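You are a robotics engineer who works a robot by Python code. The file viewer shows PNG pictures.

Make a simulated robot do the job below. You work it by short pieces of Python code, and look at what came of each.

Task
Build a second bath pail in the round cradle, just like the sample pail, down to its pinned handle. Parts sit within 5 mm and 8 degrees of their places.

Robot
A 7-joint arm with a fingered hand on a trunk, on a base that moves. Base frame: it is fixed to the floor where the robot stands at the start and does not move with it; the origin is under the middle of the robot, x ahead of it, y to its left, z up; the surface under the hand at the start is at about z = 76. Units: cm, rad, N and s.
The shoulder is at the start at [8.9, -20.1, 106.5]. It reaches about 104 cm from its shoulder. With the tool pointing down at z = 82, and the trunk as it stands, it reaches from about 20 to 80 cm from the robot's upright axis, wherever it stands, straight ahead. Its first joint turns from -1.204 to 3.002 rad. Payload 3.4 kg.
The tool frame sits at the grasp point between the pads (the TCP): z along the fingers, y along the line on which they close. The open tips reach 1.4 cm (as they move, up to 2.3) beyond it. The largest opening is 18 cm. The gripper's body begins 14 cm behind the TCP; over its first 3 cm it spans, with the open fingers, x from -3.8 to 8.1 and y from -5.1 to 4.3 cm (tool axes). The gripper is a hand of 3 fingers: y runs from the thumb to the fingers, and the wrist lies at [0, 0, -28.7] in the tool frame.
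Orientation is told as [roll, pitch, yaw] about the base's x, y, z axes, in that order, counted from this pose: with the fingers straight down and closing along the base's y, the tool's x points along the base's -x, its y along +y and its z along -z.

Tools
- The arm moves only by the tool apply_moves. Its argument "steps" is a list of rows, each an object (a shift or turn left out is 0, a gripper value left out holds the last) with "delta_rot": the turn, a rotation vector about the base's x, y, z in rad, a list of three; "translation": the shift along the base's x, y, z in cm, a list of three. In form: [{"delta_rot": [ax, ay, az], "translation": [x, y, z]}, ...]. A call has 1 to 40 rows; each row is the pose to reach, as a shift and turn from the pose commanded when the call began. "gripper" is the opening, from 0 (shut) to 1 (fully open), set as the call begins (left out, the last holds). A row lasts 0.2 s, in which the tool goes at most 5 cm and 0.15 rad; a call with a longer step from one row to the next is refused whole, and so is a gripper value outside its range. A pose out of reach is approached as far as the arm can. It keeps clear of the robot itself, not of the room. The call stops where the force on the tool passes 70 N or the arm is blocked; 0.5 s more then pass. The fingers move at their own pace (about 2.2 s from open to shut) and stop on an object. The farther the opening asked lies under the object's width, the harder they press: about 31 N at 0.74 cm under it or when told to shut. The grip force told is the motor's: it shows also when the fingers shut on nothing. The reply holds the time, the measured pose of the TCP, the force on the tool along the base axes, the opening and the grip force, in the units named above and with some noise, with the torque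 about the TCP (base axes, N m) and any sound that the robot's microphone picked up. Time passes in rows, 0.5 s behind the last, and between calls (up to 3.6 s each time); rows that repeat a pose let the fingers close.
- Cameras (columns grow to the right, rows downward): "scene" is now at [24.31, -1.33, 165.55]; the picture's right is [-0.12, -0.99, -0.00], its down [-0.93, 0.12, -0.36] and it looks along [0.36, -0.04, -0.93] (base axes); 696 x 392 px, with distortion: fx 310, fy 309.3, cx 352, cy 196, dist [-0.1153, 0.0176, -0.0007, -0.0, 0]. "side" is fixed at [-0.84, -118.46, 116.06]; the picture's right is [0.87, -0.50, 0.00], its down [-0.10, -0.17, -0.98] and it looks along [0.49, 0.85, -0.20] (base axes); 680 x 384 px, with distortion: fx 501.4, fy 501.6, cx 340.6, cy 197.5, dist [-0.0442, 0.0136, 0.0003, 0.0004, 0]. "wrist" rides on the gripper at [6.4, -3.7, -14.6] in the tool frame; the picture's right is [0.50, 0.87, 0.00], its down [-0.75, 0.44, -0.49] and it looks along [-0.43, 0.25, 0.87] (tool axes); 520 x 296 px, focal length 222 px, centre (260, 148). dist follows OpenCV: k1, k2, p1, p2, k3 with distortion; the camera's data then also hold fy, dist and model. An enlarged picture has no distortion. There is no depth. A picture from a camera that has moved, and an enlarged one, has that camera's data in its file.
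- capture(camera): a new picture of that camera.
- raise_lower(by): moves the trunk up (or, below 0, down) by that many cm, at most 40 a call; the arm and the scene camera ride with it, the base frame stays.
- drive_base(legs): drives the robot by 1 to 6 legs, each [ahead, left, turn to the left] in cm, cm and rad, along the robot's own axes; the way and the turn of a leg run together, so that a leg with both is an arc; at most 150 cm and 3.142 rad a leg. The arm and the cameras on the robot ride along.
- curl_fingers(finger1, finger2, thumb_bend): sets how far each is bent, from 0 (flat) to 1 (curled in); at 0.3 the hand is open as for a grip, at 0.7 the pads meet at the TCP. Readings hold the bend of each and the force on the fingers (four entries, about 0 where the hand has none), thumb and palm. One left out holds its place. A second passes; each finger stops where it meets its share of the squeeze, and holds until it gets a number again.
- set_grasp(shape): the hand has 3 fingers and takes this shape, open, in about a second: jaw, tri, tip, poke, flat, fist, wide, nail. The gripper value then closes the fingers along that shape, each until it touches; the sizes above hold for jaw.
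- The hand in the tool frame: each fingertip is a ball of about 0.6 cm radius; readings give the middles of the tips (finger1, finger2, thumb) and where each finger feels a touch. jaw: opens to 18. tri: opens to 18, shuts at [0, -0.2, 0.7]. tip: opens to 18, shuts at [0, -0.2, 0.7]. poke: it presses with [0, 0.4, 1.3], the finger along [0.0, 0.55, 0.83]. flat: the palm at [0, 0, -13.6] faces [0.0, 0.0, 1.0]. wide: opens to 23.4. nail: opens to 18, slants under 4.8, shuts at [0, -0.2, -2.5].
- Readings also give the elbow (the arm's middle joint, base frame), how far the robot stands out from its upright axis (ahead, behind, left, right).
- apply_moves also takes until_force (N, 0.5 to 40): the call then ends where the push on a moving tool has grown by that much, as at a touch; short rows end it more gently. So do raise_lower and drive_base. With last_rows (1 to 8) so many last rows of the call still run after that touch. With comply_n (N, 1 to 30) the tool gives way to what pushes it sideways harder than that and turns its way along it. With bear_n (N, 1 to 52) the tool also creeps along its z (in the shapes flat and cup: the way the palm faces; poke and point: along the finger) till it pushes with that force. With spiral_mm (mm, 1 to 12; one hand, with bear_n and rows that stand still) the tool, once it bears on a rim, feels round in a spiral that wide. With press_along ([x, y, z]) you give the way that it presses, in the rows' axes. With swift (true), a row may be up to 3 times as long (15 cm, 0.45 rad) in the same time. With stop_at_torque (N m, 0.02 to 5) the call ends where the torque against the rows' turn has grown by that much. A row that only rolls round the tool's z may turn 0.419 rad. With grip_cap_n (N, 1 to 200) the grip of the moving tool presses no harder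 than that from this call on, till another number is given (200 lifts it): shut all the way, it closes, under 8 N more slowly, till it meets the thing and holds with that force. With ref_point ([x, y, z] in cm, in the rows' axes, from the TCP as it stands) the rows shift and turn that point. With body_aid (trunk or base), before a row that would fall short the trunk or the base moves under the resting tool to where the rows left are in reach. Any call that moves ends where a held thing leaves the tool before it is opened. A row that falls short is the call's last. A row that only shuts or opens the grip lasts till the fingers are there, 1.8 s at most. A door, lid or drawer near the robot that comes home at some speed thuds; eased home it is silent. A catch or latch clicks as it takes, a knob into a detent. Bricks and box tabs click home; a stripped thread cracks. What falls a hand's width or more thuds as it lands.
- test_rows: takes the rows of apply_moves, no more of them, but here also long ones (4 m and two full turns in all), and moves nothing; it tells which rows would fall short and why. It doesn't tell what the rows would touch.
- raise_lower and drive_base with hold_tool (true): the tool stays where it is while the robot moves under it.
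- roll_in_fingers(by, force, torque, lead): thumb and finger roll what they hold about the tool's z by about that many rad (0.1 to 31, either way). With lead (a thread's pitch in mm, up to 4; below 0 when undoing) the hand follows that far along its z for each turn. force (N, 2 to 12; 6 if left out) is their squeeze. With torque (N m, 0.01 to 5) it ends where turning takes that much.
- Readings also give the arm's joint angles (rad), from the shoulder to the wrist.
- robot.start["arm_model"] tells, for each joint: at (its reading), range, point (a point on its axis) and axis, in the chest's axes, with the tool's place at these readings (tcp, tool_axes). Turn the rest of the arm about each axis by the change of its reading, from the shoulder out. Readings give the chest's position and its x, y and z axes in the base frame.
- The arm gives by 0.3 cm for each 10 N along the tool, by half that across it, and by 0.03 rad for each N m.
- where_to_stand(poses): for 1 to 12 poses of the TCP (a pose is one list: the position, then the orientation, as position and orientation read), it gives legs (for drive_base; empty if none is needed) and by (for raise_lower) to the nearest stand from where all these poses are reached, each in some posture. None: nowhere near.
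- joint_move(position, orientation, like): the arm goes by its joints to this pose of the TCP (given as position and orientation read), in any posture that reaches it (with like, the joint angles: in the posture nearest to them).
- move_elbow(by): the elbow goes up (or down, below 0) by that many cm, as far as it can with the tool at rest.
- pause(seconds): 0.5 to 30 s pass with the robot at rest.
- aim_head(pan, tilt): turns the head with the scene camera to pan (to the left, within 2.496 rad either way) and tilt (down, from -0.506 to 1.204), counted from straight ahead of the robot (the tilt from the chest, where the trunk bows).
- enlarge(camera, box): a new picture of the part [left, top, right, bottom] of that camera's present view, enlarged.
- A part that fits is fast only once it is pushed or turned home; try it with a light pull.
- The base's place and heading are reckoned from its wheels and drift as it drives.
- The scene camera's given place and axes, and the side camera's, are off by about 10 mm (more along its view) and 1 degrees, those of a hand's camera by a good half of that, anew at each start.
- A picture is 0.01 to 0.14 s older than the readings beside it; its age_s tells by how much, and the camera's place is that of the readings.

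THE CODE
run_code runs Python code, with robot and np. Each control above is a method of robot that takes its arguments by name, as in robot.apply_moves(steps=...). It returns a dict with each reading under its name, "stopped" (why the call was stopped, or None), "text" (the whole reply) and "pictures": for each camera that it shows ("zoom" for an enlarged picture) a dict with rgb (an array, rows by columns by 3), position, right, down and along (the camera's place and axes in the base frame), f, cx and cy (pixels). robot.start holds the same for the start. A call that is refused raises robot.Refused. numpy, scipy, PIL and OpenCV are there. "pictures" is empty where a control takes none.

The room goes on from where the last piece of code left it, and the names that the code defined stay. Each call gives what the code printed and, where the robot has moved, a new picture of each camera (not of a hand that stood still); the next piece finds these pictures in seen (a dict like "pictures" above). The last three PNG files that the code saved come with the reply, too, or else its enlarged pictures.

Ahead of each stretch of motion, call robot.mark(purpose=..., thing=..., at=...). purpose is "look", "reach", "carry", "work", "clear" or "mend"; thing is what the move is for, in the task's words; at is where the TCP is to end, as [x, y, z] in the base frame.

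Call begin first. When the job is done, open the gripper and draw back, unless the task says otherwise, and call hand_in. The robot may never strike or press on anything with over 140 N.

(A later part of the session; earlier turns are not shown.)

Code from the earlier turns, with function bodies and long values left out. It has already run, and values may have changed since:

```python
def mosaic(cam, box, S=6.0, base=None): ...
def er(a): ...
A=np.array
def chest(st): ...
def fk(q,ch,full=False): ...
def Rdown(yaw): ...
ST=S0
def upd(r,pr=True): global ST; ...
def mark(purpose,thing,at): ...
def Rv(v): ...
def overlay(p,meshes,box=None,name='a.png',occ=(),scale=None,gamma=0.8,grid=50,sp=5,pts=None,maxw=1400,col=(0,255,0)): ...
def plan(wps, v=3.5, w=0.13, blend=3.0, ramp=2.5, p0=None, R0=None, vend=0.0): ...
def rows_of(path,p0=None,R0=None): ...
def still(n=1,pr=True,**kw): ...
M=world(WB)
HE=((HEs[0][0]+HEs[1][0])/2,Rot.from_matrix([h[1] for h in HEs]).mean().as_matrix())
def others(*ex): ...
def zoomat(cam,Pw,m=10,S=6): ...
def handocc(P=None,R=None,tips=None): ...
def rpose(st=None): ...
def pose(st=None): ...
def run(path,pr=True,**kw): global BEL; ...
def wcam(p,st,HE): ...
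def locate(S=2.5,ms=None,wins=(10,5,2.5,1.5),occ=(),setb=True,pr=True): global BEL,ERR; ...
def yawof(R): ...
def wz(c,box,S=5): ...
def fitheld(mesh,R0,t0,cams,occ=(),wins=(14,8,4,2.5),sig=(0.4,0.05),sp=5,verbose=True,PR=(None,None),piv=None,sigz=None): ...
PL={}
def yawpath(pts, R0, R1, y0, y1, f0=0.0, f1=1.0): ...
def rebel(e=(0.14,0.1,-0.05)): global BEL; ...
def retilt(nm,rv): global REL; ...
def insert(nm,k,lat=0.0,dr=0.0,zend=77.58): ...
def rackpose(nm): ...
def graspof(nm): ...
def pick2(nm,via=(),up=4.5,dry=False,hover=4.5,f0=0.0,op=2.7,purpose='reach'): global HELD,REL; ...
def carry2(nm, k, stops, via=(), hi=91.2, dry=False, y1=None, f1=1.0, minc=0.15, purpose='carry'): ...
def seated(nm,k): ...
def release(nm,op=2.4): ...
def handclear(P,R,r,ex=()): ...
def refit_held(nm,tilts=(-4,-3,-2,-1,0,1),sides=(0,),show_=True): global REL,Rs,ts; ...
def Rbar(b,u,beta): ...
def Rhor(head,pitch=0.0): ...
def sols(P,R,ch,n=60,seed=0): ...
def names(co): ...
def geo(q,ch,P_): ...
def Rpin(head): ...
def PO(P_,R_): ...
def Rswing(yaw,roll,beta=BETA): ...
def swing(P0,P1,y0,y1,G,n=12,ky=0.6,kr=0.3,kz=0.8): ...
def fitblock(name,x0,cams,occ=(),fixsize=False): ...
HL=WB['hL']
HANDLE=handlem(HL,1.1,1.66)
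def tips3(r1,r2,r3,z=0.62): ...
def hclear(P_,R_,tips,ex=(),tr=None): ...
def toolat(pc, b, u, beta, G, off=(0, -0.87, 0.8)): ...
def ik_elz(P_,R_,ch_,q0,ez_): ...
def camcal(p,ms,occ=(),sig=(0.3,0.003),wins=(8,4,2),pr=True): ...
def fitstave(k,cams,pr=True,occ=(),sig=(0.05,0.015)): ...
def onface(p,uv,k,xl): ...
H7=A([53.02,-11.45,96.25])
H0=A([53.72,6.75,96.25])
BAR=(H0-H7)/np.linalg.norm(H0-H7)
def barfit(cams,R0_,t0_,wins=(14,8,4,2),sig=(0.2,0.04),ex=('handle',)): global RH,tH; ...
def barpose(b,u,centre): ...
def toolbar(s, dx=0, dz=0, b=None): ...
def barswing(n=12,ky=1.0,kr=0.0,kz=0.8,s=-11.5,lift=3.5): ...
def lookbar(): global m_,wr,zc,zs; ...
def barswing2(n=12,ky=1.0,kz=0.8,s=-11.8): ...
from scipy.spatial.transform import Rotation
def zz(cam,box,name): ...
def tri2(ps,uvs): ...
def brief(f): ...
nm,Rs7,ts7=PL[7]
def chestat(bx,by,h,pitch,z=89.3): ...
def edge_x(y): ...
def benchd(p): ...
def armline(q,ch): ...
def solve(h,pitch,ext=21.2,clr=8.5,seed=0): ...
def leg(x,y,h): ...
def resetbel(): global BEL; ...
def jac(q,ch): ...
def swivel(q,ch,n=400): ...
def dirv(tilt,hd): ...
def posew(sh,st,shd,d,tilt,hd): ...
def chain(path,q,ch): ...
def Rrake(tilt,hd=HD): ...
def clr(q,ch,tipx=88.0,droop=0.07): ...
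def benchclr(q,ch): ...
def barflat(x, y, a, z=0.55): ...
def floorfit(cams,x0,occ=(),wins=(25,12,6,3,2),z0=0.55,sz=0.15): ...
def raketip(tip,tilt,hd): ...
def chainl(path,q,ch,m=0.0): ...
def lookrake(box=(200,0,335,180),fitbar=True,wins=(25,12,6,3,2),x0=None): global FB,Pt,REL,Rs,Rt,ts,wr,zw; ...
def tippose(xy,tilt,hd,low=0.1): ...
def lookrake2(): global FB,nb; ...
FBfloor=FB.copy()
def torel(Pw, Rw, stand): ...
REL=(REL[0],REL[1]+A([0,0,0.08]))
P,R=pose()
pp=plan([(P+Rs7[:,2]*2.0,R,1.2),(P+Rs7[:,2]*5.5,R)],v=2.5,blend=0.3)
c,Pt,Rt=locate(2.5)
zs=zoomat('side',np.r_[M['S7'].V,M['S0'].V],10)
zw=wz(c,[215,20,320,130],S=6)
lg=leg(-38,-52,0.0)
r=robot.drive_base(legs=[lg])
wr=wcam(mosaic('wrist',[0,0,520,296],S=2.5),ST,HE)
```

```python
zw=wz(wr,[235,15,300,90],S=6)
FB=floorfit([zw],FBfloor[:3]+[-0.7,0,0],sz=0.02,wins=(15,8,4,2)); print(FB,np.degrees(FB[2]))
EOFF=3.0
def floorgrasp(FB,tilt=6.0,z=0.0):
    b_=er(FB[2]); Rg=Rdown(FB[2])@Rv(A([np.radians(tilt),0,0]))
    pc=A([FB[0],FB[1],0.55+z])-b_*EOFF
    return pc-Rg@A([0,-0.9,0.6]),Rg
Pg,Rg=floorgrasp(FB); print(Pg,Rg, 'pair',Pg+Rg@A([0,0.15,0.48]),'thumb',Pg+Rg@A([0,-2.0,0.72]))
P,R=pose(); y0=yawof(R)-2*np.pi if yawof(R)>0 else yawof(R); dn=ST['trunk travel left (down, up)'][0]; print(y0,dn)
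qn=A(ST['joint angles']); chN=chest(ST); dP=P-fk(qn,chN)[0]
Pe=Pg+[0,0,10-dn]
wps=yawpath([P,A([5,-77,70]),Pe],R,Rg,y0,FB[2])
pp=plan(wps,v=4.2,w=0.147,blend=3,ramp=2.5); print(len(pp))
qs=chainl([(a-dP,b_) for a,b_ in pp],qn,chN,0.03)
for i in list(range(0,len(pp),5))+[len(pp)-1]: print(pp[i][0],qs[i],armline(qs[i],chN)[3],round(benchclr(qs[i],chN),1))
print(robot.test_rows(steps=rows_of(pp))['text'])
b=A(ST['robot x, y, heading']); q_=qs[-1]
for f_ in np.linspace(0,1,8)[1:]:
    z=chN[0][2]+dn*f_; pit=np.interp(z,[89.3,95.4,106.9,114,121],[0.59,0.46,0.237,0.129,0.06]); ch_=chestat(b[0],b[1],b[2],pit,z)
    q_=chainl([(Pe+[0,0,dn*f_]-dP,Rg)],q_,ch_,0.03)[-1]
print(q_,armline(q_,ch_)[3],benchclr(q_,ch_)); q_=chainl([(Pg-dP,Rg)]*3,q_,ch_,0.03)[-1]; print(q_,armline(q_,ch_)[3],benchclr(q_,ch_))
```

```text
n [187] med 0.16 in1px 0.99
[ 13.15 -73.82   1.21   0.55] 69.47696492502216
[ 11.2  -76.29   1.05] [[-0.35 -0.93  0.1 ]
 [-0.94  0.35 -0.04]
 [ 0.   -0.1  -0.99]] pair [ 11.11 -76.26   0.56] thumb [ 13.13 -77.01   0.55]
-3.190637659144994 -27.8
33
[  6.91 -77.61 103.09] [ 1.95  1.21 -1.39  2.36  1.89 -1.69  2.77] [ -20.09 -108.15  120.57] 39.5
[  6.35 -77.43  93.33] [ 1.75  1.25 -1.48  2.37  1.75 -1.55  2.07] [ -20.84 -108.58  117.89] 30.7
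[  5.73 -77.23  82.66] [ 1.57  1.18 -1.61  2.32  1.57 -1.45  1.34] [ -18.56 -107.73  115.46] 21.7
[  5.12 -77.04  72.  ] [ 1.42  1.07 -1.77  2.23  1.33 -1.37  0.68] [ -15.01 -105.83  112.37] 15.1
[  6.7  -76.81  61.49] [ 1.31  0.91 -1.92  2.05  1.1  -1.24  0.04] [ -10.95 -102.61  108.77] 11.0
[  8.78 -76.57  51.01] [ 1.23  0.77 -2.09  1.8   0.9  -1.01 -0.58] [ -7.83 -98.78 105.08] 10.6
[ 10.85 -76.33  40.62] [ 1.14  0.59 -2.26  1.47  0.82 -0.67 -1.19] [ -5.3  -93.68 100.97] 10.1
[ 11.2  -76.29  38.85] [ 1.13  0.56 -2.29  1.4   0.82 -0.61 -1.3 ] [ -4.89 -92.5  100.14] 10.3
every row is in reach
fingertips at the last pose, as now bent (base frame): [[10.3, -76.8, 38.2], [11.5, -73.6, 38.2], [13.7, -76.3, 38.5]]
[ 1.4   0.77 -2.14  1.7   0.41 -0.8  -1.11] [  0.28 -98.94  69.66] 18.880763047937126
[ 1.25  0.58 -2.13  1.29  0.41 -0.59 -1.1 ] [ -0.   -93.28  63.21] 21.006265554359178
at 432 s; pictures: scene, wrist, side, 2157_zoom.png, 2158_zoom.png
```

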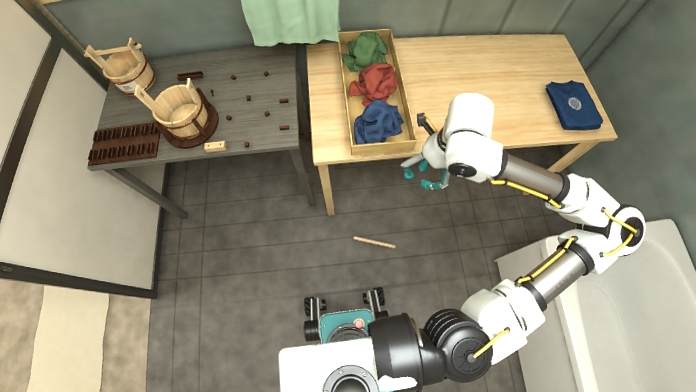

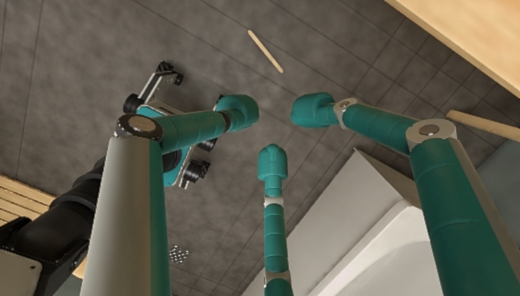

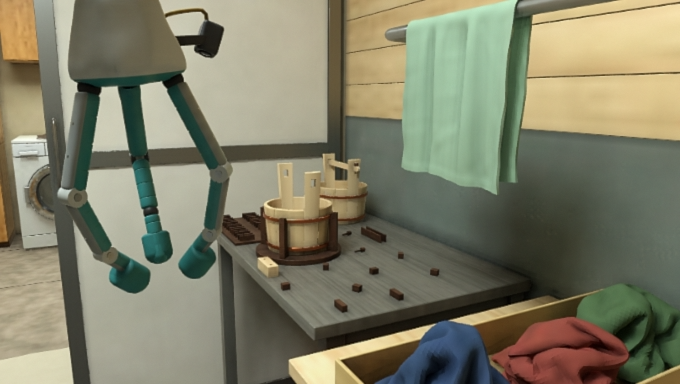

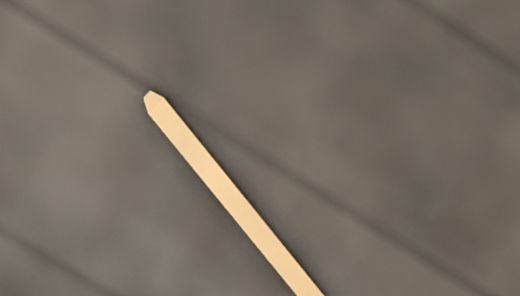

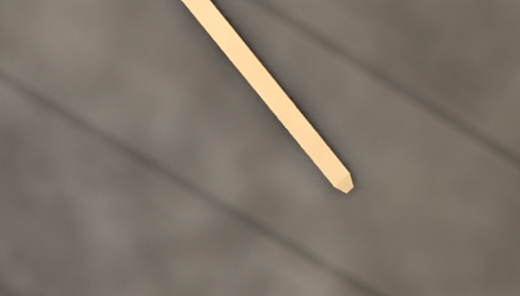

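```python
mark('reach','handle',Pg)
run(pp,gripper=4.4/23.4)
if not ST['stopped']:
    r=robot.raise_lower(by=float(ST['trunk travel left (down, up)'][0])); upd(r); resetbel(); print(ST['chest position'],ST['trunk travel left (down, up)'])
    wr=wcam(mosaic('wrist',[0,0,520,296],S=2.5),ST,HE)
    FB=floorfit([wr],FB[:3],sz=0.02,wins=(25,15,8,4,2)); print(FB,np.degrees(FB[2]))
    overlay(wr,[HANDLE.moved(*barflat(*FB))],name='a.png',maxw=1300,occ=handocc()[:-1])
```

```text
t 439.5 stop None 
 pos [11.61, -75.59, 38.97] ori [-0.102, 0.004, 1.212] F [-0.3, -0.1, 0.7] M [0.0, 0.03, 0.03] w 4.43 gf 0.1 
 tips [[2.53, 1.4, 0.72], [-2.4, 1.39, 0.63], [0.04, -2.82, 0.61]] ff [0.0, 0.1, 0.0, 0.0, 0.0, 0.0] 
 q [1.063, 0.593, -2.169, 1.395, 0.813, -0.665, -1.388] elbow [-6.39, -91.35, 96.45]
 extra {"joints allow a turn about the tool's z of": [6.109, -1.92]}
t 443.6 stop None 
 pos [11.74, -75.59, 11.23] ori [-0.102, -0.002, 1.214] F [0.3, -0.6, 0.1] M [0.02, 0.03, 0.03] w 4.43 gf 0.0 
 tips [[2.53, 1.4, 0.72], [-2.4, 1.39, 0.63], [0.04, -2.82, 0.61]] ff [0.0, 0.0, 0.0, 0.1, 0.1, 0.1] 
 q [1.075, 0.827, -1.677, 1.705, 0.391, -0.932, -1.398] elbow [-6.35, -98.17, 63.42]
[-20.36, -52.11, 89.61] [0.0, 54.2]
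n [290] med 0.28 in1px 0.96
[ 13.27 -74.07   1.21   0.55] 69.49200720141715
a.png box [0, 0, 1300, 740] scale 1.000
at 444 s; pictures: scene, wrist, side, a.png
```

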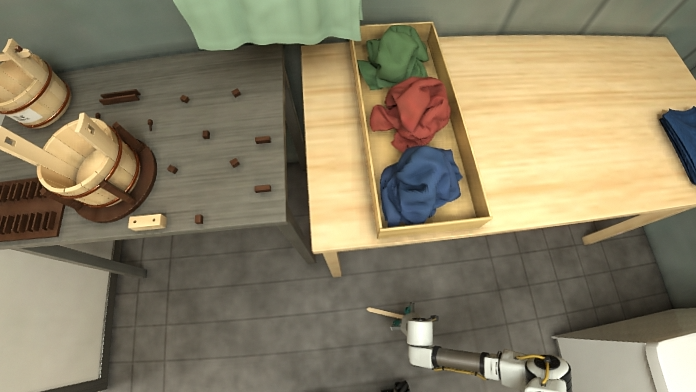

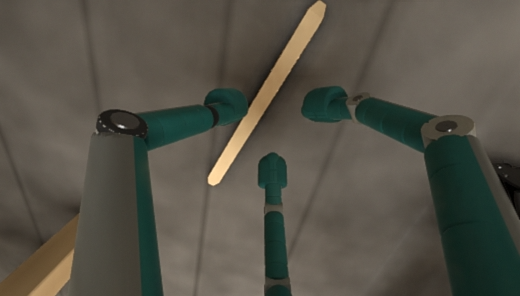

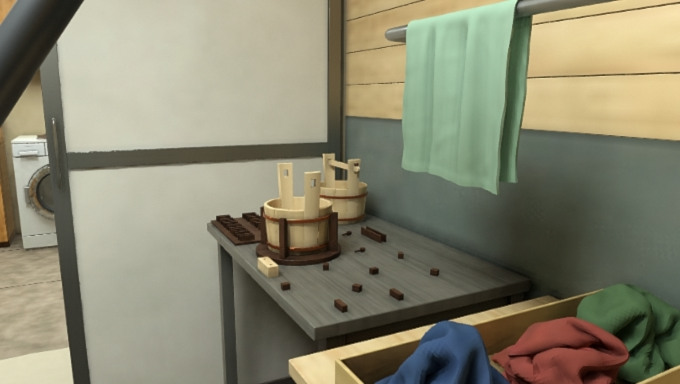

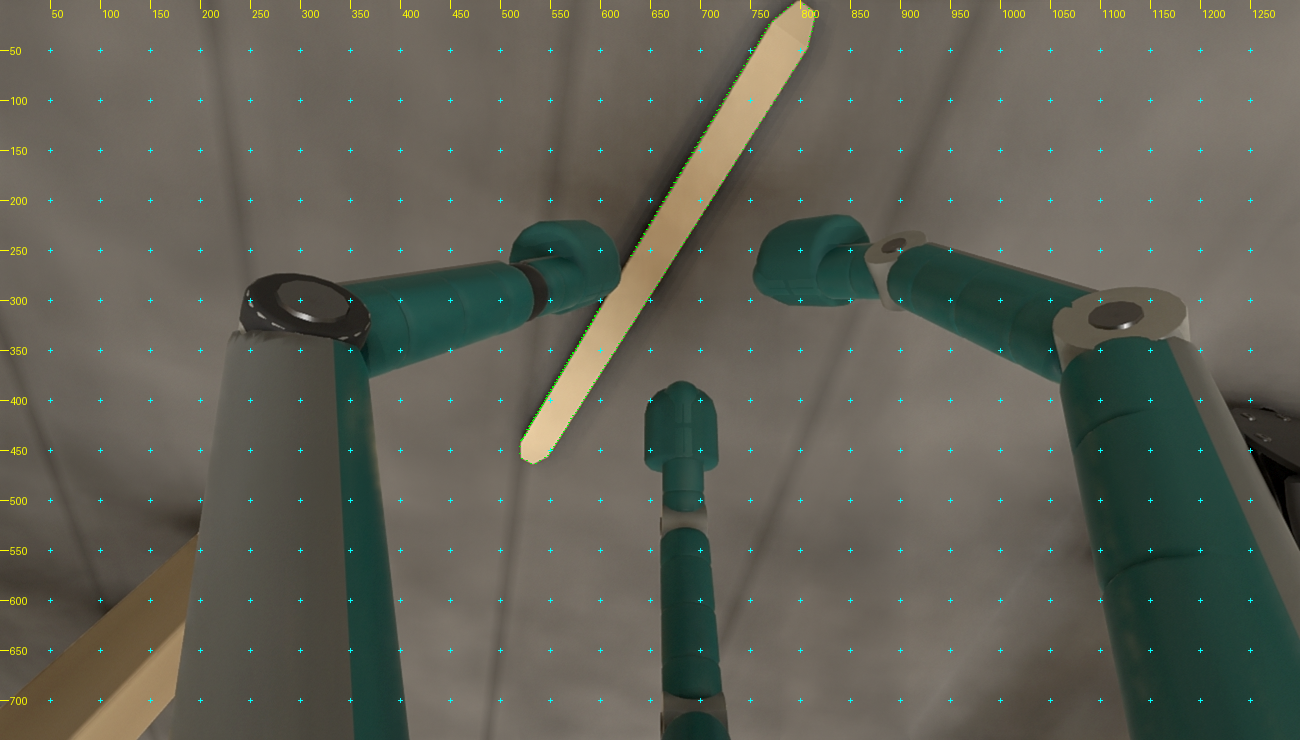

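```python
mark('reach','handle',Pg)
r=robot.curl_fingers(finger1=0.695,finger2=0.695,thumb_bend=0.585); upd(r)
Pg,Rg=floorgrasp(FB,6.0,0.2); Pg=Pg+Rg[:,1]*[1,1,0]*0.45
pp=plan([(Pg+[0,0,3.5],Rg),(Pg+[0,0,1.6],Rg,1.3)],v=2.5,blend=0.5)
run(pp+[pp[-1]]); resetbel()
T=pose()[0]+A(ST['fingertips'])@pose()[1].T; print(T)
wr=wcam(mosaic('wrist',[0,0,520,296],S=2.5),ST,HE)
FB=floorfit([wr],FB[:3],sz=0.02,wins=(15,8,4,2)); print(FB,np.degrees(FB[2]))
print('free z',floorfit([wr],FB[:3],sz=1,wins=(8,4,2)))
overlay(wr,[HANDLE.moved(*barflat(*FB))],name='a.png',maxw=1300,occ=handocc()[:-1])
print('tips across',(T-[FB[0],FB[1],0])@er(FB[2]-np.pi/2),'along',(T-[FB[0],FB[1],0])@er(FB[2]))
```

```text
t 445.0 stop None 
 pos [11.7, -75.5, 11.18] ori [-0.102, -0.002, 1.214] F [0.0, 0.4, -0.2] M [-0.02, -0.02, 0.02] w 2.4 gf 0.1 
 tips [[0.8, 0.48, 0.67], [-0.69, 0.45, 0.66], [-0.02, -3.42, 0.73]] ff [0.0, 0.0, 0.0, 0.0, 0.0, 0.0] 
 q [1.073, 0.827, -1.677, 1.703, 0.391, -0.93, -1.398] elbow [-6.35, -98.49, 63.25]
 extra {'mean force': [0.08, -0.06, 0.13]}
t 446.8 stop None 
 pos [11.39, -75.51, 3.01] ori [-0.102, -0.002, 1.214] F [-0.2, 0.4, 0.7] M [-0.02, 0.0, -0.03] w 2.4 gf 0.1 
 tips [[0.8, 0.48, 0.67], [-0.69, 0.45, 0.66], [-0.02, -3.42, 0.73]] ff [0.0, 0.1, 0.0, 0.1, 0.0, 0.0] 
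 q [1.007, 0.675, -1.681, 1.386, 0.372, -0.761, -1.417] elbow [-6.19, -93.84, 59.19]
 extra {"joints allow a turn about the tool's z of": [6.109, -2.269]}
[[ 10.16 -76.9    2.15]
 [ 10.71 -75.52   2.17]
 [ 14.09 -77.49   2.49]]
n [396] med 0.39 in1px 0.89
[ 13.28 -73.93   1.21   0.54] 69.50988168743405
n [396] med 0.40 in1px 0.88
free z [ 13.29 -73.92   1.21   0.52]
a.png box [0, 0, 1300, 740] scale 1.000
tips across [-1.88 -1.86  2.  ] along [-3.88 -2.39 -3.06]
at 447 s; pictures: scene, wrist, side, a.png
```

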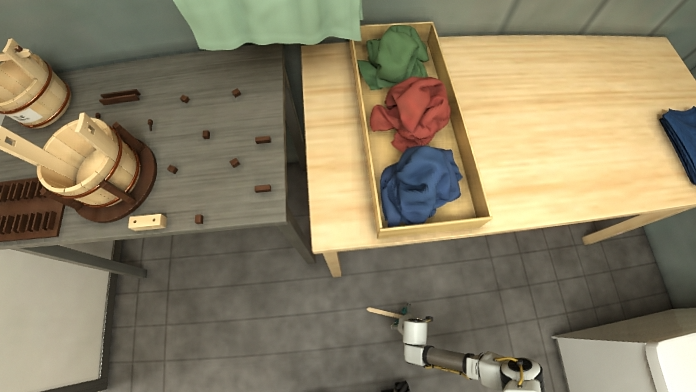

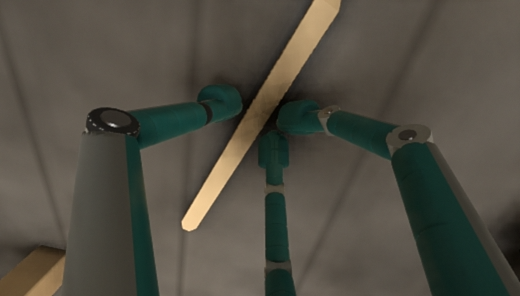

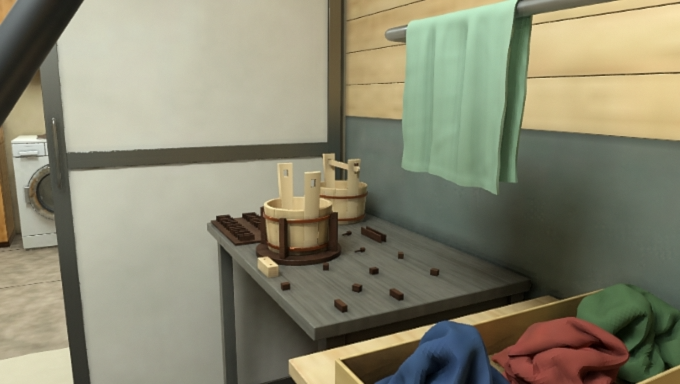

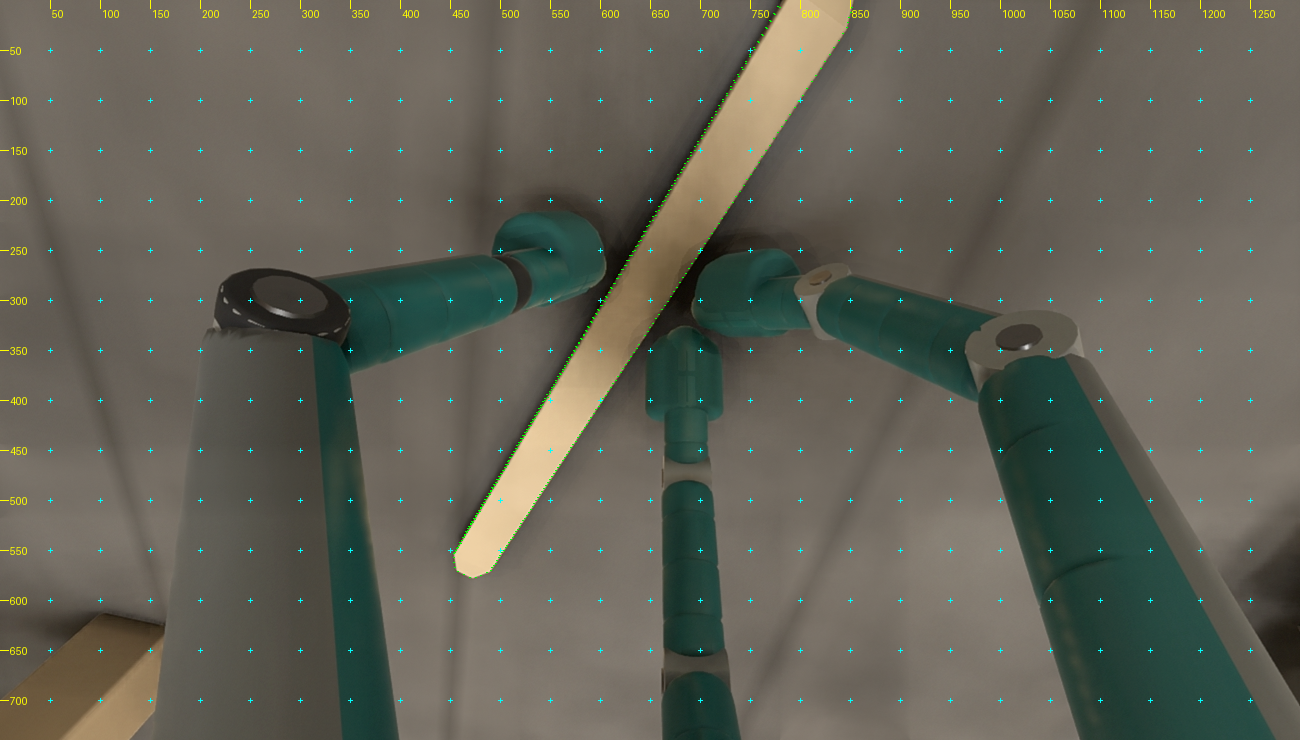

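```python
Rg=Rdown(FB[2])@Rv(A([np.radians(3.5),0,0])); nb=er(FB[2]-np.pi/2); b_=er(FB[2])
pairt=A([0,0.465,0.665])
def at(h,ac=-1.56): return A([FB[0],FB[1],h])-b_*EOFF+nb*ac-Rg@pairt
pp=[(at(h,ac),Rg) for h,ac in ((1.75,-1.68),(1.35,-1.6),(1.1,-1.56),(0.95,-1.56),(0.8,-1.56),(0.68,-1.56),(0.56,-1.56),(0.44,-1.56),(0.32,-1.56))]
mark('reach','handle',at(0.6))
run(pp,until_force=3.5); resetbel()
T=pose()[0]+A(ST['fingertips'])@pose()[1].T; print(T)
print('tips across',(T-[FB[0],FB[1],0])@nb,'along',(T-[FB[0],FB[1],0])@b_)
```

```text
t 449.1 stop stopped in row 9: the force on the tool changed by as much as was asked; the commanded pose now lies on the row's line, as far along as the tool got 
 pos [11.71, -75.54, 1.59] ori [-0.066, 0.007, 1.213] F [-1.3, -0.3, 4.9] M [-0.01, 0.05, 0.0] w 2.36 gf 1.6 
 tips [[0.61, 0.37, 0.75], [-0.71, 0.38, 0.86], [-0.02, -3.42, 0.73]] ff [2.1, 2.2, 0.1, 0.0, 0.1, 0.0] 
 q [1.031, 0.632, -1.696, 1.306, 0.476, -0.731, -1.491] elbow [-5.33, -92.26, 58.81]
 extra {'touch': [[0.42, 0.66, 1.45], [-0.51, 0.71, 1.51], None], "joints allow a turn about the tool's z of": [6.109, -2.269], 'stopped in row 9': "the force on the tool changed by as much as was asked; the commanded pose now lies on the row's line, as far along as the tool got"}
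belief reset from the readings
[[ 10.63 -76.79   0.68]
 [ 11.09 -75.56   0.56]
 [ 14.39 -77.53   0.95]]
tips across [-1.49 -1.49  2.3 ] along [-3.61 -2.29 -2.98]
at 449 s; pictures: scene, wrist, side
```

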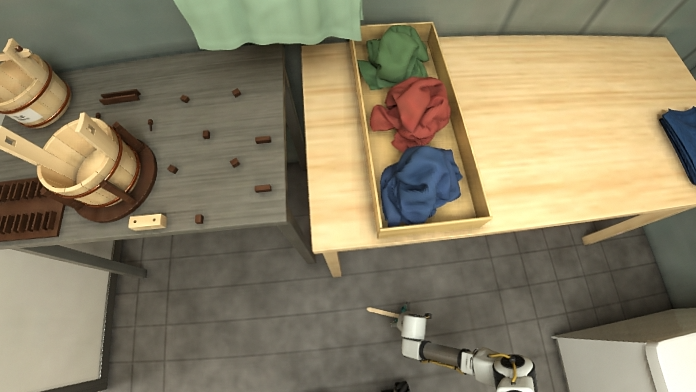

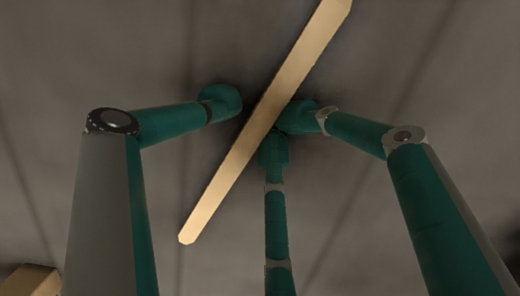

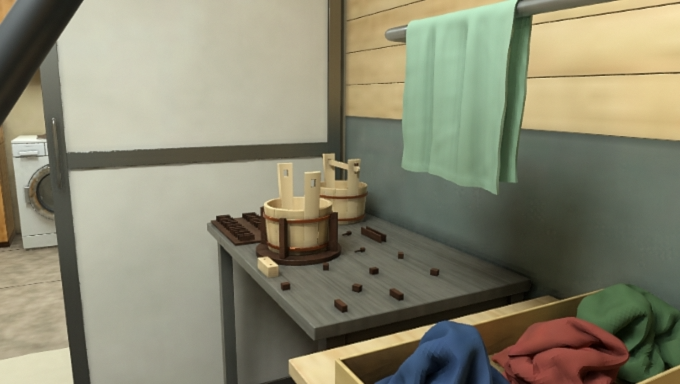

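```python
P,R=pose(); piv=P+R@A([0,0.4,1.0]); R2=R@Rv(A([np.radians(-3.0),0,0])); P2=piv-R2@A([0,0.4,1.0])
run([(P2,R2)],pr=False)
still(1,gripper=1.2/23.4,grip_cap_n=6)
resetbel(); T=pose()[0]+A(ST['fingertips'])@pose()[1].T; print(T)
Pt,Rt=pose()
wr=wcam(mosaic('wrist',[0,0,520,296],S=2.5),ST,HE)
RH,tH=fitheld(HANDLE,*barflat(*FB),[wr],occ=[],wins=(14,8,4,2),sig=(0.3,0.04),sigz=0.1,PR=(Pt,Rt),piv=[0,0,-3])
print(RH,tH)
overlay(wr,[HANDLE.moved(RH,tH)],box=[400,0,1000,620],name='a.png',maxw=1000,occ=handocc()[:-1])
```

```text
t 451.2 stop None 
 pos [11.86, -75.61, 1.51] ori [-0.013, 0.007, 1.213] F [0.4, 0.2, 0.6] M [0.02, -0.01, -0.01] w 1.75 gf 6.3 
 tips [[0.51, 0.33, 0.55], [-0.53, 0.34, 0.58], [0.06, -2.1, 0.69]] ff [0.0, 0.0, 0.1, 0.0, 5.5, 0.1] 
 q [1.066, 0.625, -1.712, 1.292, 0.595, -0.726, -1.569] elbow [-4.75, -91.9, 58.98]
 extra {'mean force': [-0.05, 0.06, 0.26], 'touch': [None, None, [0.03, -1.65, 0.57]], "joints allow a turn about the tool's z of": [6.109, -2.094]}
[[ 10.81 -76.77   0.82]
 [ 11.16 -75.79   0.78]
 [ 13.24 -77.2    0.71]]
n [346] med 0.38 in1px 0.75
[[-0.17 -0.93  0.32]
 [-0.03  0.33  0.94]
 [-0.99  0.15 -0.08]] [ 13.13 -73.73   0.8 ]
a.png box [400, 0, 1000, 620] scale 1.613
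at 451 s; pictures: scene, wrist, side, a.png
```

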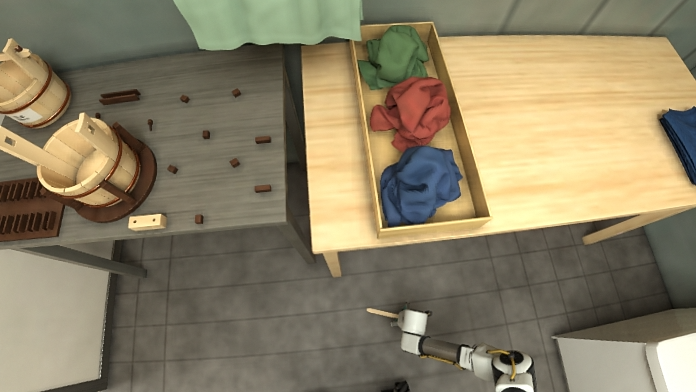

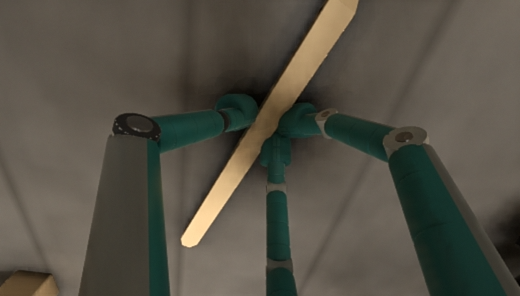

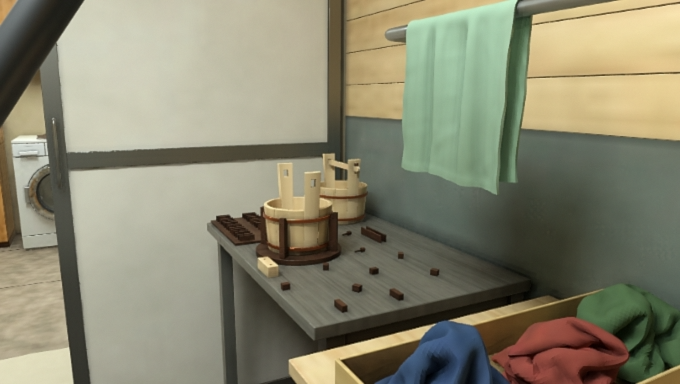

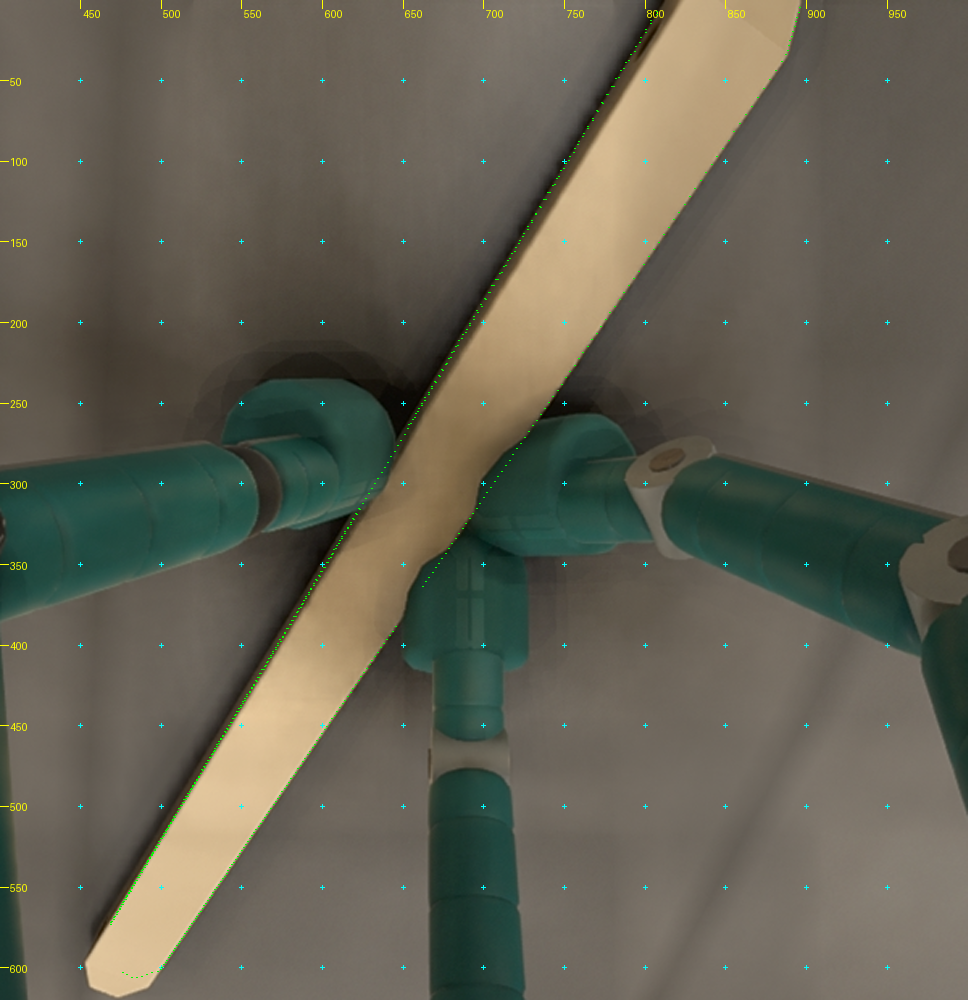

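```python
zw=wz(wr,[165,0,375,260],S=5)
for dz in (0,0.3):
    R0_,t0_=barflat(FB[0]-0.2,FB[1]+0.07,FB[2],0.55+dz)
    RH,tH=fitheld(HANDLE,R0_,t0_,[zw],occ=[],wins=(20,12,6,3,2),sig=(0.2,0.01),sigz=0.3,PR=(Pt,Rt),piv=[0,0,-3])
    print(np.round(RH,3),tH, 'pinch pt',tH-RH[:,2]*3)
print(floorfit([zw],A([FB[0]-0.2,FB[1]+0.07,FB[2]]),sz=1,wins=(20,12,6,3,2)))
overlay(zw,[HANDLE.moved(RH,tH)],name='a.png',maxw=1000,occ=handocc()[:-1],gamma=0.6)
print(ST['text'])
```

```text
n [525] med 0.16 in1px 0.98
[[-0.02 -0.94  0.35]
 [ 0.    0.35  0.94]
 [-1.    0.01 -0.01]] [ 13.07 -73.88   0.6 ] pinch pt [ 12.03 -76.69   0.62]
n [525] med 0.16 in1px 0.98
[[-0.02 -0.94  0.35]
 [ 0.    0.35  0.94]
 [-1.    0.01 -0.01]] [ 13.08 -73.88   0.61] pinch pt [ 12.03 -76.69   0.62]
n [521] med 0.36 in1px 0.86
[ 13.07 -73.9    1.22   0.61]
a.png box [0, 0, 1050, 1300] scale 0.769
clock: 451.2
position: [11.86, -75.61, 1.51]
orientation: [-0.013, 0.007, 1.213]
wrist_force: [0.4, 0.2, 0.6]
mean force: [-0.05, 0.06, 0.26]
moment: [0.02, -0.01, -0.01]
grip_width: 1.75
finger_force: 6.3
shape: wide
bend: [0.7, 0.7, 0.63]
finger forces: [0.0, 0.0, 0.1, 0.0, 5.5, 0.1]
fingertips: [[0.51, 0.33, 0.55], [-0.53, 0.34, 0.58], [0.06, -2.1, 0.69]]
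touch: [-, -, [0.03, -1.65, 0.57]]
joint angles: [1.066, 0.625, -1.712, 1.292, 0.595, -0.726, -1.569]
elbow: [-4.75, -91.9, 58.98]
joints allow a turn about the tool's z of: [6.109, -2.094]
trunk travel left (down, up): [-0.2, 54.0]
robot x, y, heading: [-37.48, -51.82, -0.004]
stands out: [56.5, 28.5, 25.9, 48.0]
chest position: [-20.37, -52.2, 89.51]
chest axes: [[0.8307, -0.0012, -0.5567], [0.0042, 1.0, 0.0041], [0.5567, -0.0058, 0.8307]]
head pan, tilt: [-0.122, 1.196]
at 451 s; pictures: a.png
```

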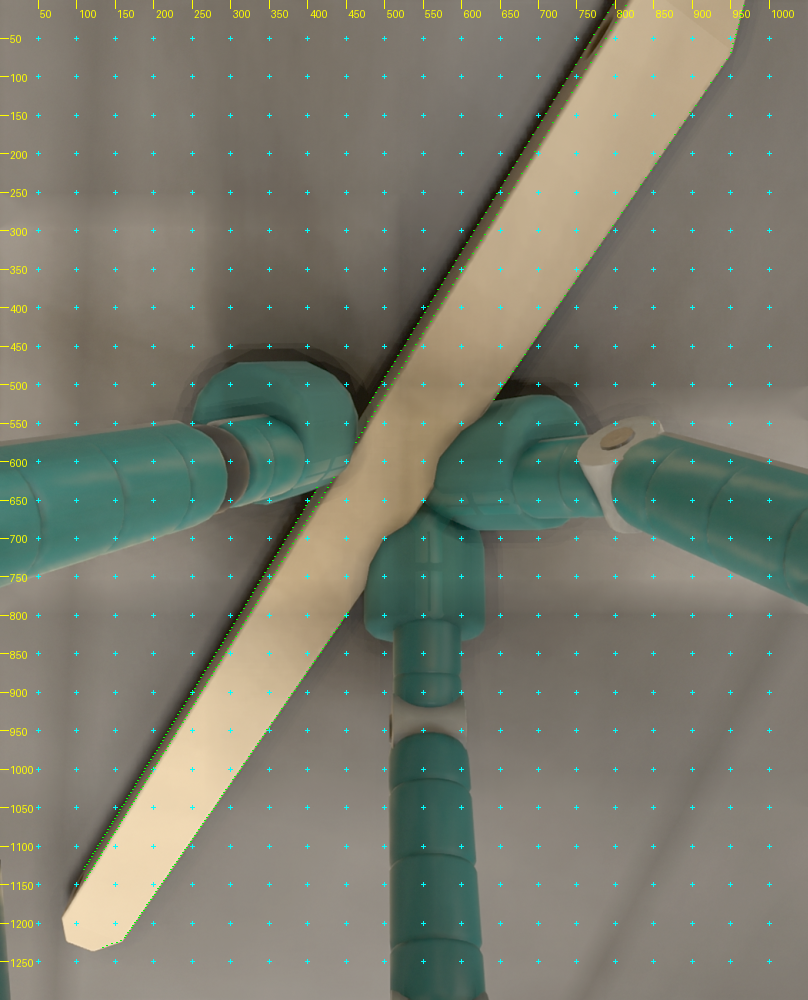

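```python
still(1,gripper=1.2/23.4,grip_cap_n=15)
P,R=pose()
RELH=(Rt.T@RH,Rt.T@(tH-Pt)); print(RELH)
mark('carry','handle',[52,-27,97])
pp=plan([(P+[0,0,4],R)],v=1.3,ramp=2)
run(pp+[pp[-1]]); resetbel()
def lookheld(sig=(0.1,0.03),box=(165,0,375,260),extra=(),wins=(16,8,4,2),name='a.png',occ=()):
    global Pt,Rt,wr,zw,RH,tH,RELH
    Pt,Rt=pose(); wr=wcam(mosaic('wrist',[0,0,520,296],S=1.5),ST,HE); zw=wz(wr,list(box),S=5)
    RH,tH=fitheld(HANDLE,Rt@RELH[0],Pt+Rt@RELH[1],[zw]+list(extra),occ=list(occ),wins=wins,sig=sig,sigz=0.2,PR=(Pt,Rt),piv=[0,0,-EOFF])
    RELH=(Rt.T@RH,Rt.T@(tH-Pt))
    T=A(ST['fingertips']); Tl=(T-RELH[1])@RELH[0]
    print('in hand rot',np.degrees(Rotation.from_matrix(RELH[0]@RELH0.T).as_rotvec()).round(1),'tips in bar frame (width, height, length)\n',Tl,'\nends',tH-RH[:,2]*HL/2,tH+RH[:,2]*HL/2)
    overlay(zw,[HANDLE.moved(RH,tH)],name=name,maxw=900,occ=handocc()[:-1],gamma=0.6)
RELH0=Rdown(0.).T@barflat(0,0,0.)[0]
lookheld(sig=(0.1,0.06))
```

```text
t 451.8 stop None 
 pos [11.87, -75.61, 1.51] ori [-0.013, 0.007, 1.213] F [0.0, -1.0, 0.6] M [0.02, -0.02, -0.02] w 1.84 gf 15.1 
 tips [[0.38, 0.35, 0.59], [-0.43, 0.41, 0.54], [-0.05, -1.94, 0.64]] ff [0.1, 0.1, 0.1, 0.0, 14.2, 0.1] 
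 q [1.066, 0.625, -1.712, 1.292, 0.595, -0.726, -1.569] elbow [-4.75, -91.9, 58.98]
 extra {'mean force': [-0.01, 0.09, 0.41], 'touch': [None, None, [-0.02, -1.57, 0.65]], "joints allow a turn about the tool's z of": [6.109, -2.094]}
(array([[-0.  ,  0.  , -1.  ],
       [ 0.03,  1.  ,  0.  ],
       [ 1.  , -0.03, -0.  ]]), array([-2.99, -0.78,  0.76]))
t 453.2 stop None 
 pos [11.83, -75.53, 5.51] ori [-0.013, 0.007, 1.213] F [-0.4, 0.4, 0.2] M [-0.01, 0.01, 0.02] w 1.84 gf 14.9 
 tips [[0.38, 0.35, 0.59], [-0.43, 0.41, 0.54], [-0.05, -1.94, 0.64]] ff [0.0, 0.1, 0.0, 0.0, 14.4, 0.0] 
 q [1.091, 0.71, -1.7, 1.464, 0.574, -0.813, -1.536] elbow [-4.81, -94.86, 60.97]
 extra {'touch': [None, None, [0.04, -1.55, 0.49]], "joints allow a turn about the tool's z of": [6.109, -2.094]}
n [521] med 0.13 in1px 0.98
in hand rot [-1.2  1.  -0.4] tips in bar frame (width, height, length)
 [[-0.08  1.08 -3.35]
 [-0.14  1.14 -2.54]
 [-0.08 -1.21 -2.94]] 
ends [  8.71 -85.42   4.92] [ 17.24 -62.15   4.3 ]
a.png box [0, 0, 1050, 1300] scale 0.769
at 453 s; pictures: scene, wrist, side, a.png
```

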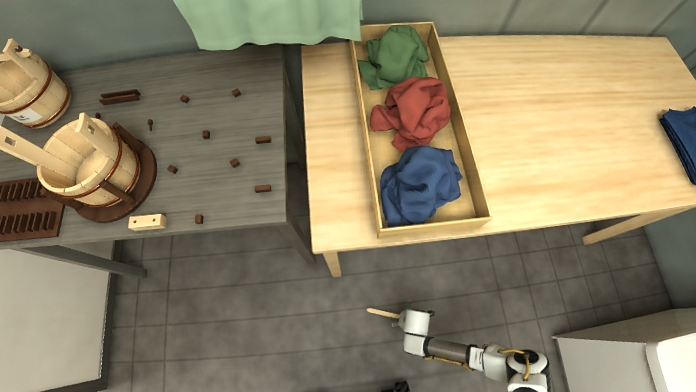

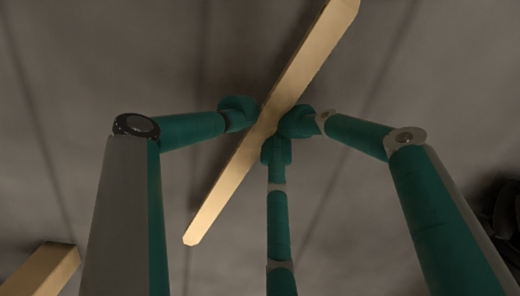

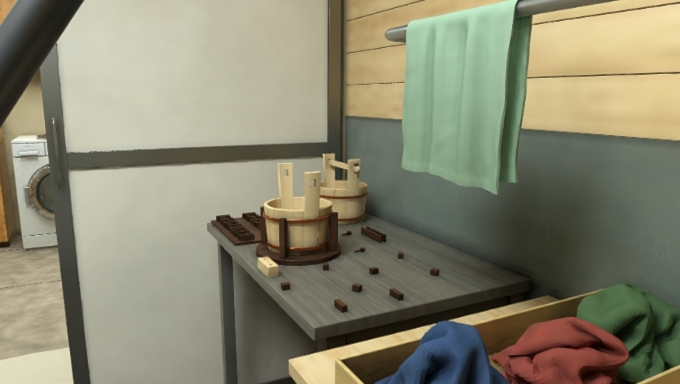

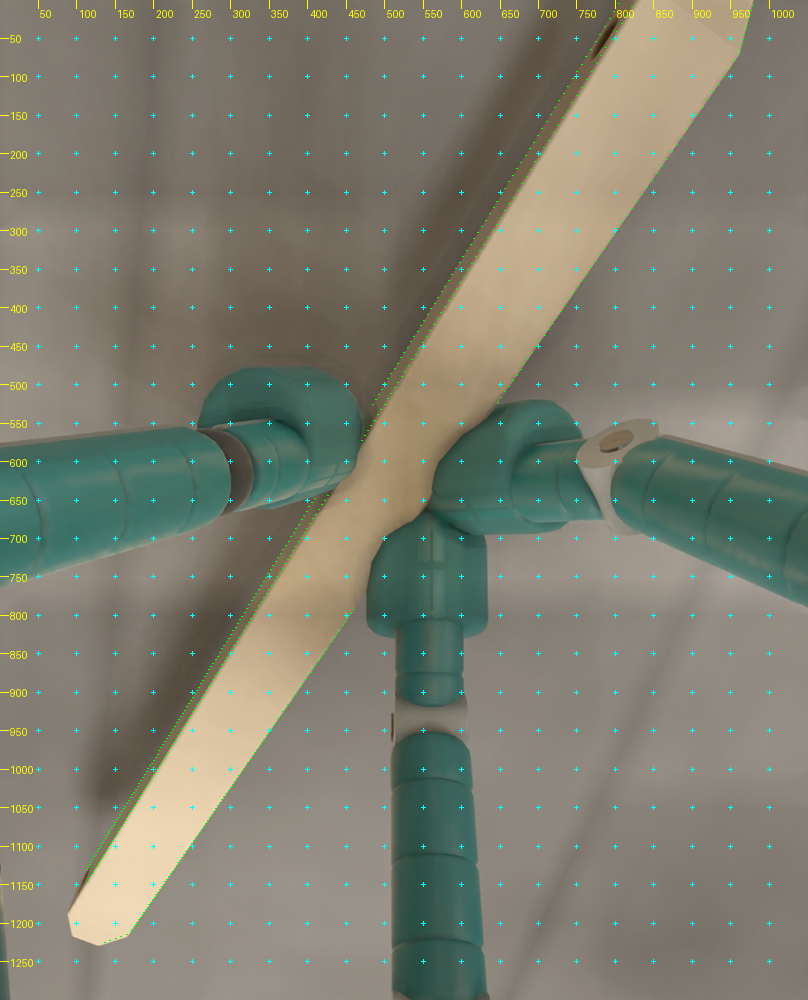

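```python
def holecentre(k):
    nm_,R_,t_=PL[k]; return t_+R_[:,2]*(96.25-t_[2])/R_[2,2]
print(H7,holecentre(7),H0,holecentre(0))
Pth,Rth=toolbar(-12.0); print(Pth,Rth, toolbar(3.3)[0])
qn=A(ST['joint angles']); chN=chest(ST); P,R=pose(); dP=P-fk(qn,chN)[0]; b=A(ST['robot x, y, heading'])
def pitchof(z): return np.interp(z,[89.3,95.4,106.9,114,121,130],[0.59,0.46,0.237,0.129,0.06,0.02])
for zc_ in (112,120):
  q_=qn.copy()
  for f_ in np.linspace(0,1,10)[1:]:
    z=89.5+(zc_-89.5)*f_; ch_=chestat(b[0],b[1],b[2],pitchof(z),z); q_=chainl([(P+[0,0,z-89.5]-dP,R)],q_,ch_,0.03)[-1]
  P1=P+[0,0,zc_-89.5]
  for st in ((-15,8),(-24,8),(-24,16),(-32,10)):
    STAND=(st[0],st[1],0.0)
    Pe,Re=torel(Pth,Rth,STAND)
    Rm=Rv(Rotation.from_matrix(Re@R.T).as_rotvec()*0.55)@R
    pp=plan([((P1+Pe)/2+[0,0,0],Rm),(Pe,Re)],v=3.5,w=0.1,p0=P1,R0=R); qs=chainl([(a-dP,b_) for a,b_ in pp],q_,ch_,0.03)
    th=[torel(Pth+BAR*s_,Rth,STAND) for s_ in np.arange(0,33,2)]; q2=chainl([(a-dP,b_) for a,b_ in th],qs[-1],ch_,0.03)
    el=armline(q2[0],ch_)[3]-[b[0]-st[0],b[1]-st[1],0]
    print(zc_,st,len(pp),q2[0],q2[8],q2[-1],'el',el.round(0),'bench',round(min(benchclr(x,ch_) for x in qs),1))
```

```text
[ 53.02 -11.45  96.25] [ 53.03 -11.49  96.25] [53.72  6.75 96.25] [53.73  6.8  96.25]
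[ 51.64 -29.69  95.51] [[-0.02  0.02  1.  ]
 [-1.    0.01 -0.02]
 [-0.01 -1.    0.02]] [ 52.22 -14.4   95.51]
112 (-15, 8) 23 [ 1.04  1.45 -1.47  2.06 -0.87 -0.84 -0.89] [ 1.07  1.07 -1.51  2.18 -0.68 -1.21 -1.3 ] [ 1.1   0.61 -1.55  2.07 -0.63 -1.49 -1.51] el [ -5. -50. 109.] bench 8.8
112 (-24, 8) 24 [ 1.11  1.26 -1.42  1.82 -0.8  -0.72 -0.95] [ 1.15  0.95 -1.48  1.93 -0.61 -1.06 -1.28] [ 1.19  0.56 -1.52  1.82 -0.55 -1.3  -1.44] el [ -8. -49. 105.] bench 3.3
112 (-24, 16) 25 [ 1.05  1.36 -1.32  1.67 -1.02 -0.54 -0.67] [ 1.1   1.11 -1.4   1.89 -0.67 -0.88 -1.17] [ 1.14  0.75 -1.46  1.89 -0.58 -1.18 -1.4 ] el [-11. -42. 107.] bench 3.1
112 (-32, 10) 25 [ 1.13  1.11 -1.33  1.53 -0.84 -0.54 -0.91] [ 1.2   0.86 -1.43  1.66 -0.6  -0.87 -1.24] [ 1.23  0.52 -1.47  1.58 -0.53 -1.1  -1.38] el [-11. -45. 102.] bench -1.5
120 (-15, 8) 21 [ 0.89  1.31 -1.52  1.85 -1.02 -0.87 -0.75] [ 0.9   0.98 -1.54  1.96 -0.83 -1.15 -1.15] [ 0.92  0.58 -1.57  1.85 -0.75 -1.37 -1.36] el [ -4. -49. 113.] bench 8.4
120 (-24, 8) 22 [ 0.96  1.13 -1.45  1.59 -1.   -0.72 -0.75] [ 0.97  0.86 -1.49  1.7  -0.77 -0.99 -1.12] [ 1.    0.5  -1.52  1.6  -0.7  -1.18 -1.3 ] el [ -8. -47. 110.] bench 4.3
120 (-24, 16) 22 [ 0.9   1.21 -1.34  1.45 -1.24 -0.57 -0.46] [ 0.9   0.99 -1.38  1.66 -0.87 -0.83 -1.  ] [ 0.93  0.67 -1.43  1.66 -0.74 -1.06 -1.26] el [-10. -40. 111.] bench 4.1
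120 (-32, 10) 23 [ 0.99  0.98 -1.34  1.27 -1.13 -0.53 -0.62] [ 1.    0.75 -1.39  1.41 -0.81 -0.78 -1.06] [ 1.03  0.44 -1.43  1.33 -0.72 -0.97 -1.24] el [-11. -42. 107.] bench -0.0
at 453 s; pictures: none, as the robot has not moved
```

```python
zc_=117
q_=qn.copy()
for f_ in np.linspace(0,1,10)[1:]:
    z=89.5+(zc_-89.5)*f_; ch_=chestat(b[0],b[1],b[2],pitchof(z),z); q_=chainl([(P+[0,0,z-89.5]-dP,R)],q_,ch_,0.03)[-1]
P1=P+[0,0,zc_-89.5]; print(q_)
STAND=(-18,10,0.0)
Pe,Re=torel(Pth,Rth,STAND); print(Pe)
for xe in (14,18):
    Pe2=A([xe,Pe[1]+2,Pe[2]])
    Rm=Rv(Rotation.from_matrix(Re@R.T).as_rotvec()*0.6)@R
    pp=plan([(A([12,-82,62]),Rm),(Pe2,Re)],v=3.5,w=0.1,p0=P1,R0=R)+plan([(Pe,Re)],p0=Pe2,R0=Re); qs=chainl([(a-dP,b_) for a,b_ in pp],q_,ch_,0.03)
    for i in list(range(0,len(pp),4))+[len(pp)-1]: print(pp[i][0],qs[i],armline(qs[i],ch_)[3].round(0),round(benchclr(qs[i],ch_),1))
    print()
```

```text
[ 0.84  0.47 -1.84  1.05  1.04 -0.7  -1.85]
[ 32.   -91.79  95.51]
[ 11.28 -76.45  33.56] [ 0.85  0.5  -1.85  1.1   0.98 -0.7  -1.79] [-10. -91.  92.] 9.9
[ 11.55 -78.55  44.29] [ 0.79  0.82 -1.81  1.62  0.2  -0.83 -1.27] [ -16. -100.   97.] 16.1
[ 11.85 -80.88  56.26] [ 0.68  1.03 -1.75  1.87 -0.4  -0.99 -1.03] [ -22. -105.  101.] 17.1
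[ 12.43 -83.67  69.17] [ 0.65  1.22 -1.72  2.04 -0.78 -1.1  -0.91] [ -26. -108.  106.] 18.9
[ 13.23 -86.8   82.65] [ 0.69  1.44 -1.68  2.17 -1.   -1.12 -0.83] [ -30. -110.  113.] 21.4
[ 13.95 -89.6   94.73] [ 0.75  1.62 -1.61  2.23 -1.17 -1.1  -0.71] [ -34. -110.  119.] 25.2
[ 19.73 -90.42  95.51] [ 0.82  1.54 -1.54  2.13 -1.09 -0.99 -0.73] [ -32. -110.  116.] 21.0
[ 31.28 -91.71  95.51] [ 0.93  1.34 -1.45  1.84 -0.99 -0.79 -0.76] [ -27. -110.  111.] 14.0
[ 32.   -91.79  95.51] [ 0.94  1.33 -1.45  1.82 -0.99 -0.78 -0.76] [ -26. -109.  111.] 13.6

[ 11.28 -76.46  33.57] [ 0.85  0.5  -1.85  1.1   0.98 -0.7  -1.79] [-10. -91.  92.] 9.9
[ 11.55 -78.56  44.38] [ 0.79  0.82 -1.81  1.62  0.2  -0.83 -1.27] [ -16. -100.   97.] 16.1
[ 11.86 -80.91  56.42] [ 0.68  1.04 -1.75  1.88 -0.41 -1.   -1.02] [ -22. -105.  101.] 17.1
[ 13.31 -83.71  69.34] [ 0.66  1.22 -1.72  2.03 -0.77 -1.09 -0.91] [ -26. -108.  106.] 18.0
[ 15.71 -86.81  82.72] [ 0.72  1.41 -1.66  2.14 -0.96 -1.08 -0.85] [ -29. -110.  112.] 19.1
[ 17.86 -89.61  94.73] [ 0.8   1.56 -1.58  2.17 -1.1  -1.03 -0.74] [ -33. -110.  117.] 22.1
[ 23.42 -90.56  95.51] [ 0.87  1.48 -1.52  2.05 -1.04 -0.93 -0.75] [ -31. -110.  115.] 18.4
[ 32.   -91.79  95.51] [ 0.95  1.33 -1.46  1.82 -0.99 -0.78 -0.75] [ -26. -109.  111.] 13.6
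[ 32.   -91.79  95.51] [ 0.95  1.33 -1.46  1.82 -0.99 -0.78 -0.75] [ -26. -109.  111.] 13.6
at 453 s; pictures: none, as the robot has not moved
```

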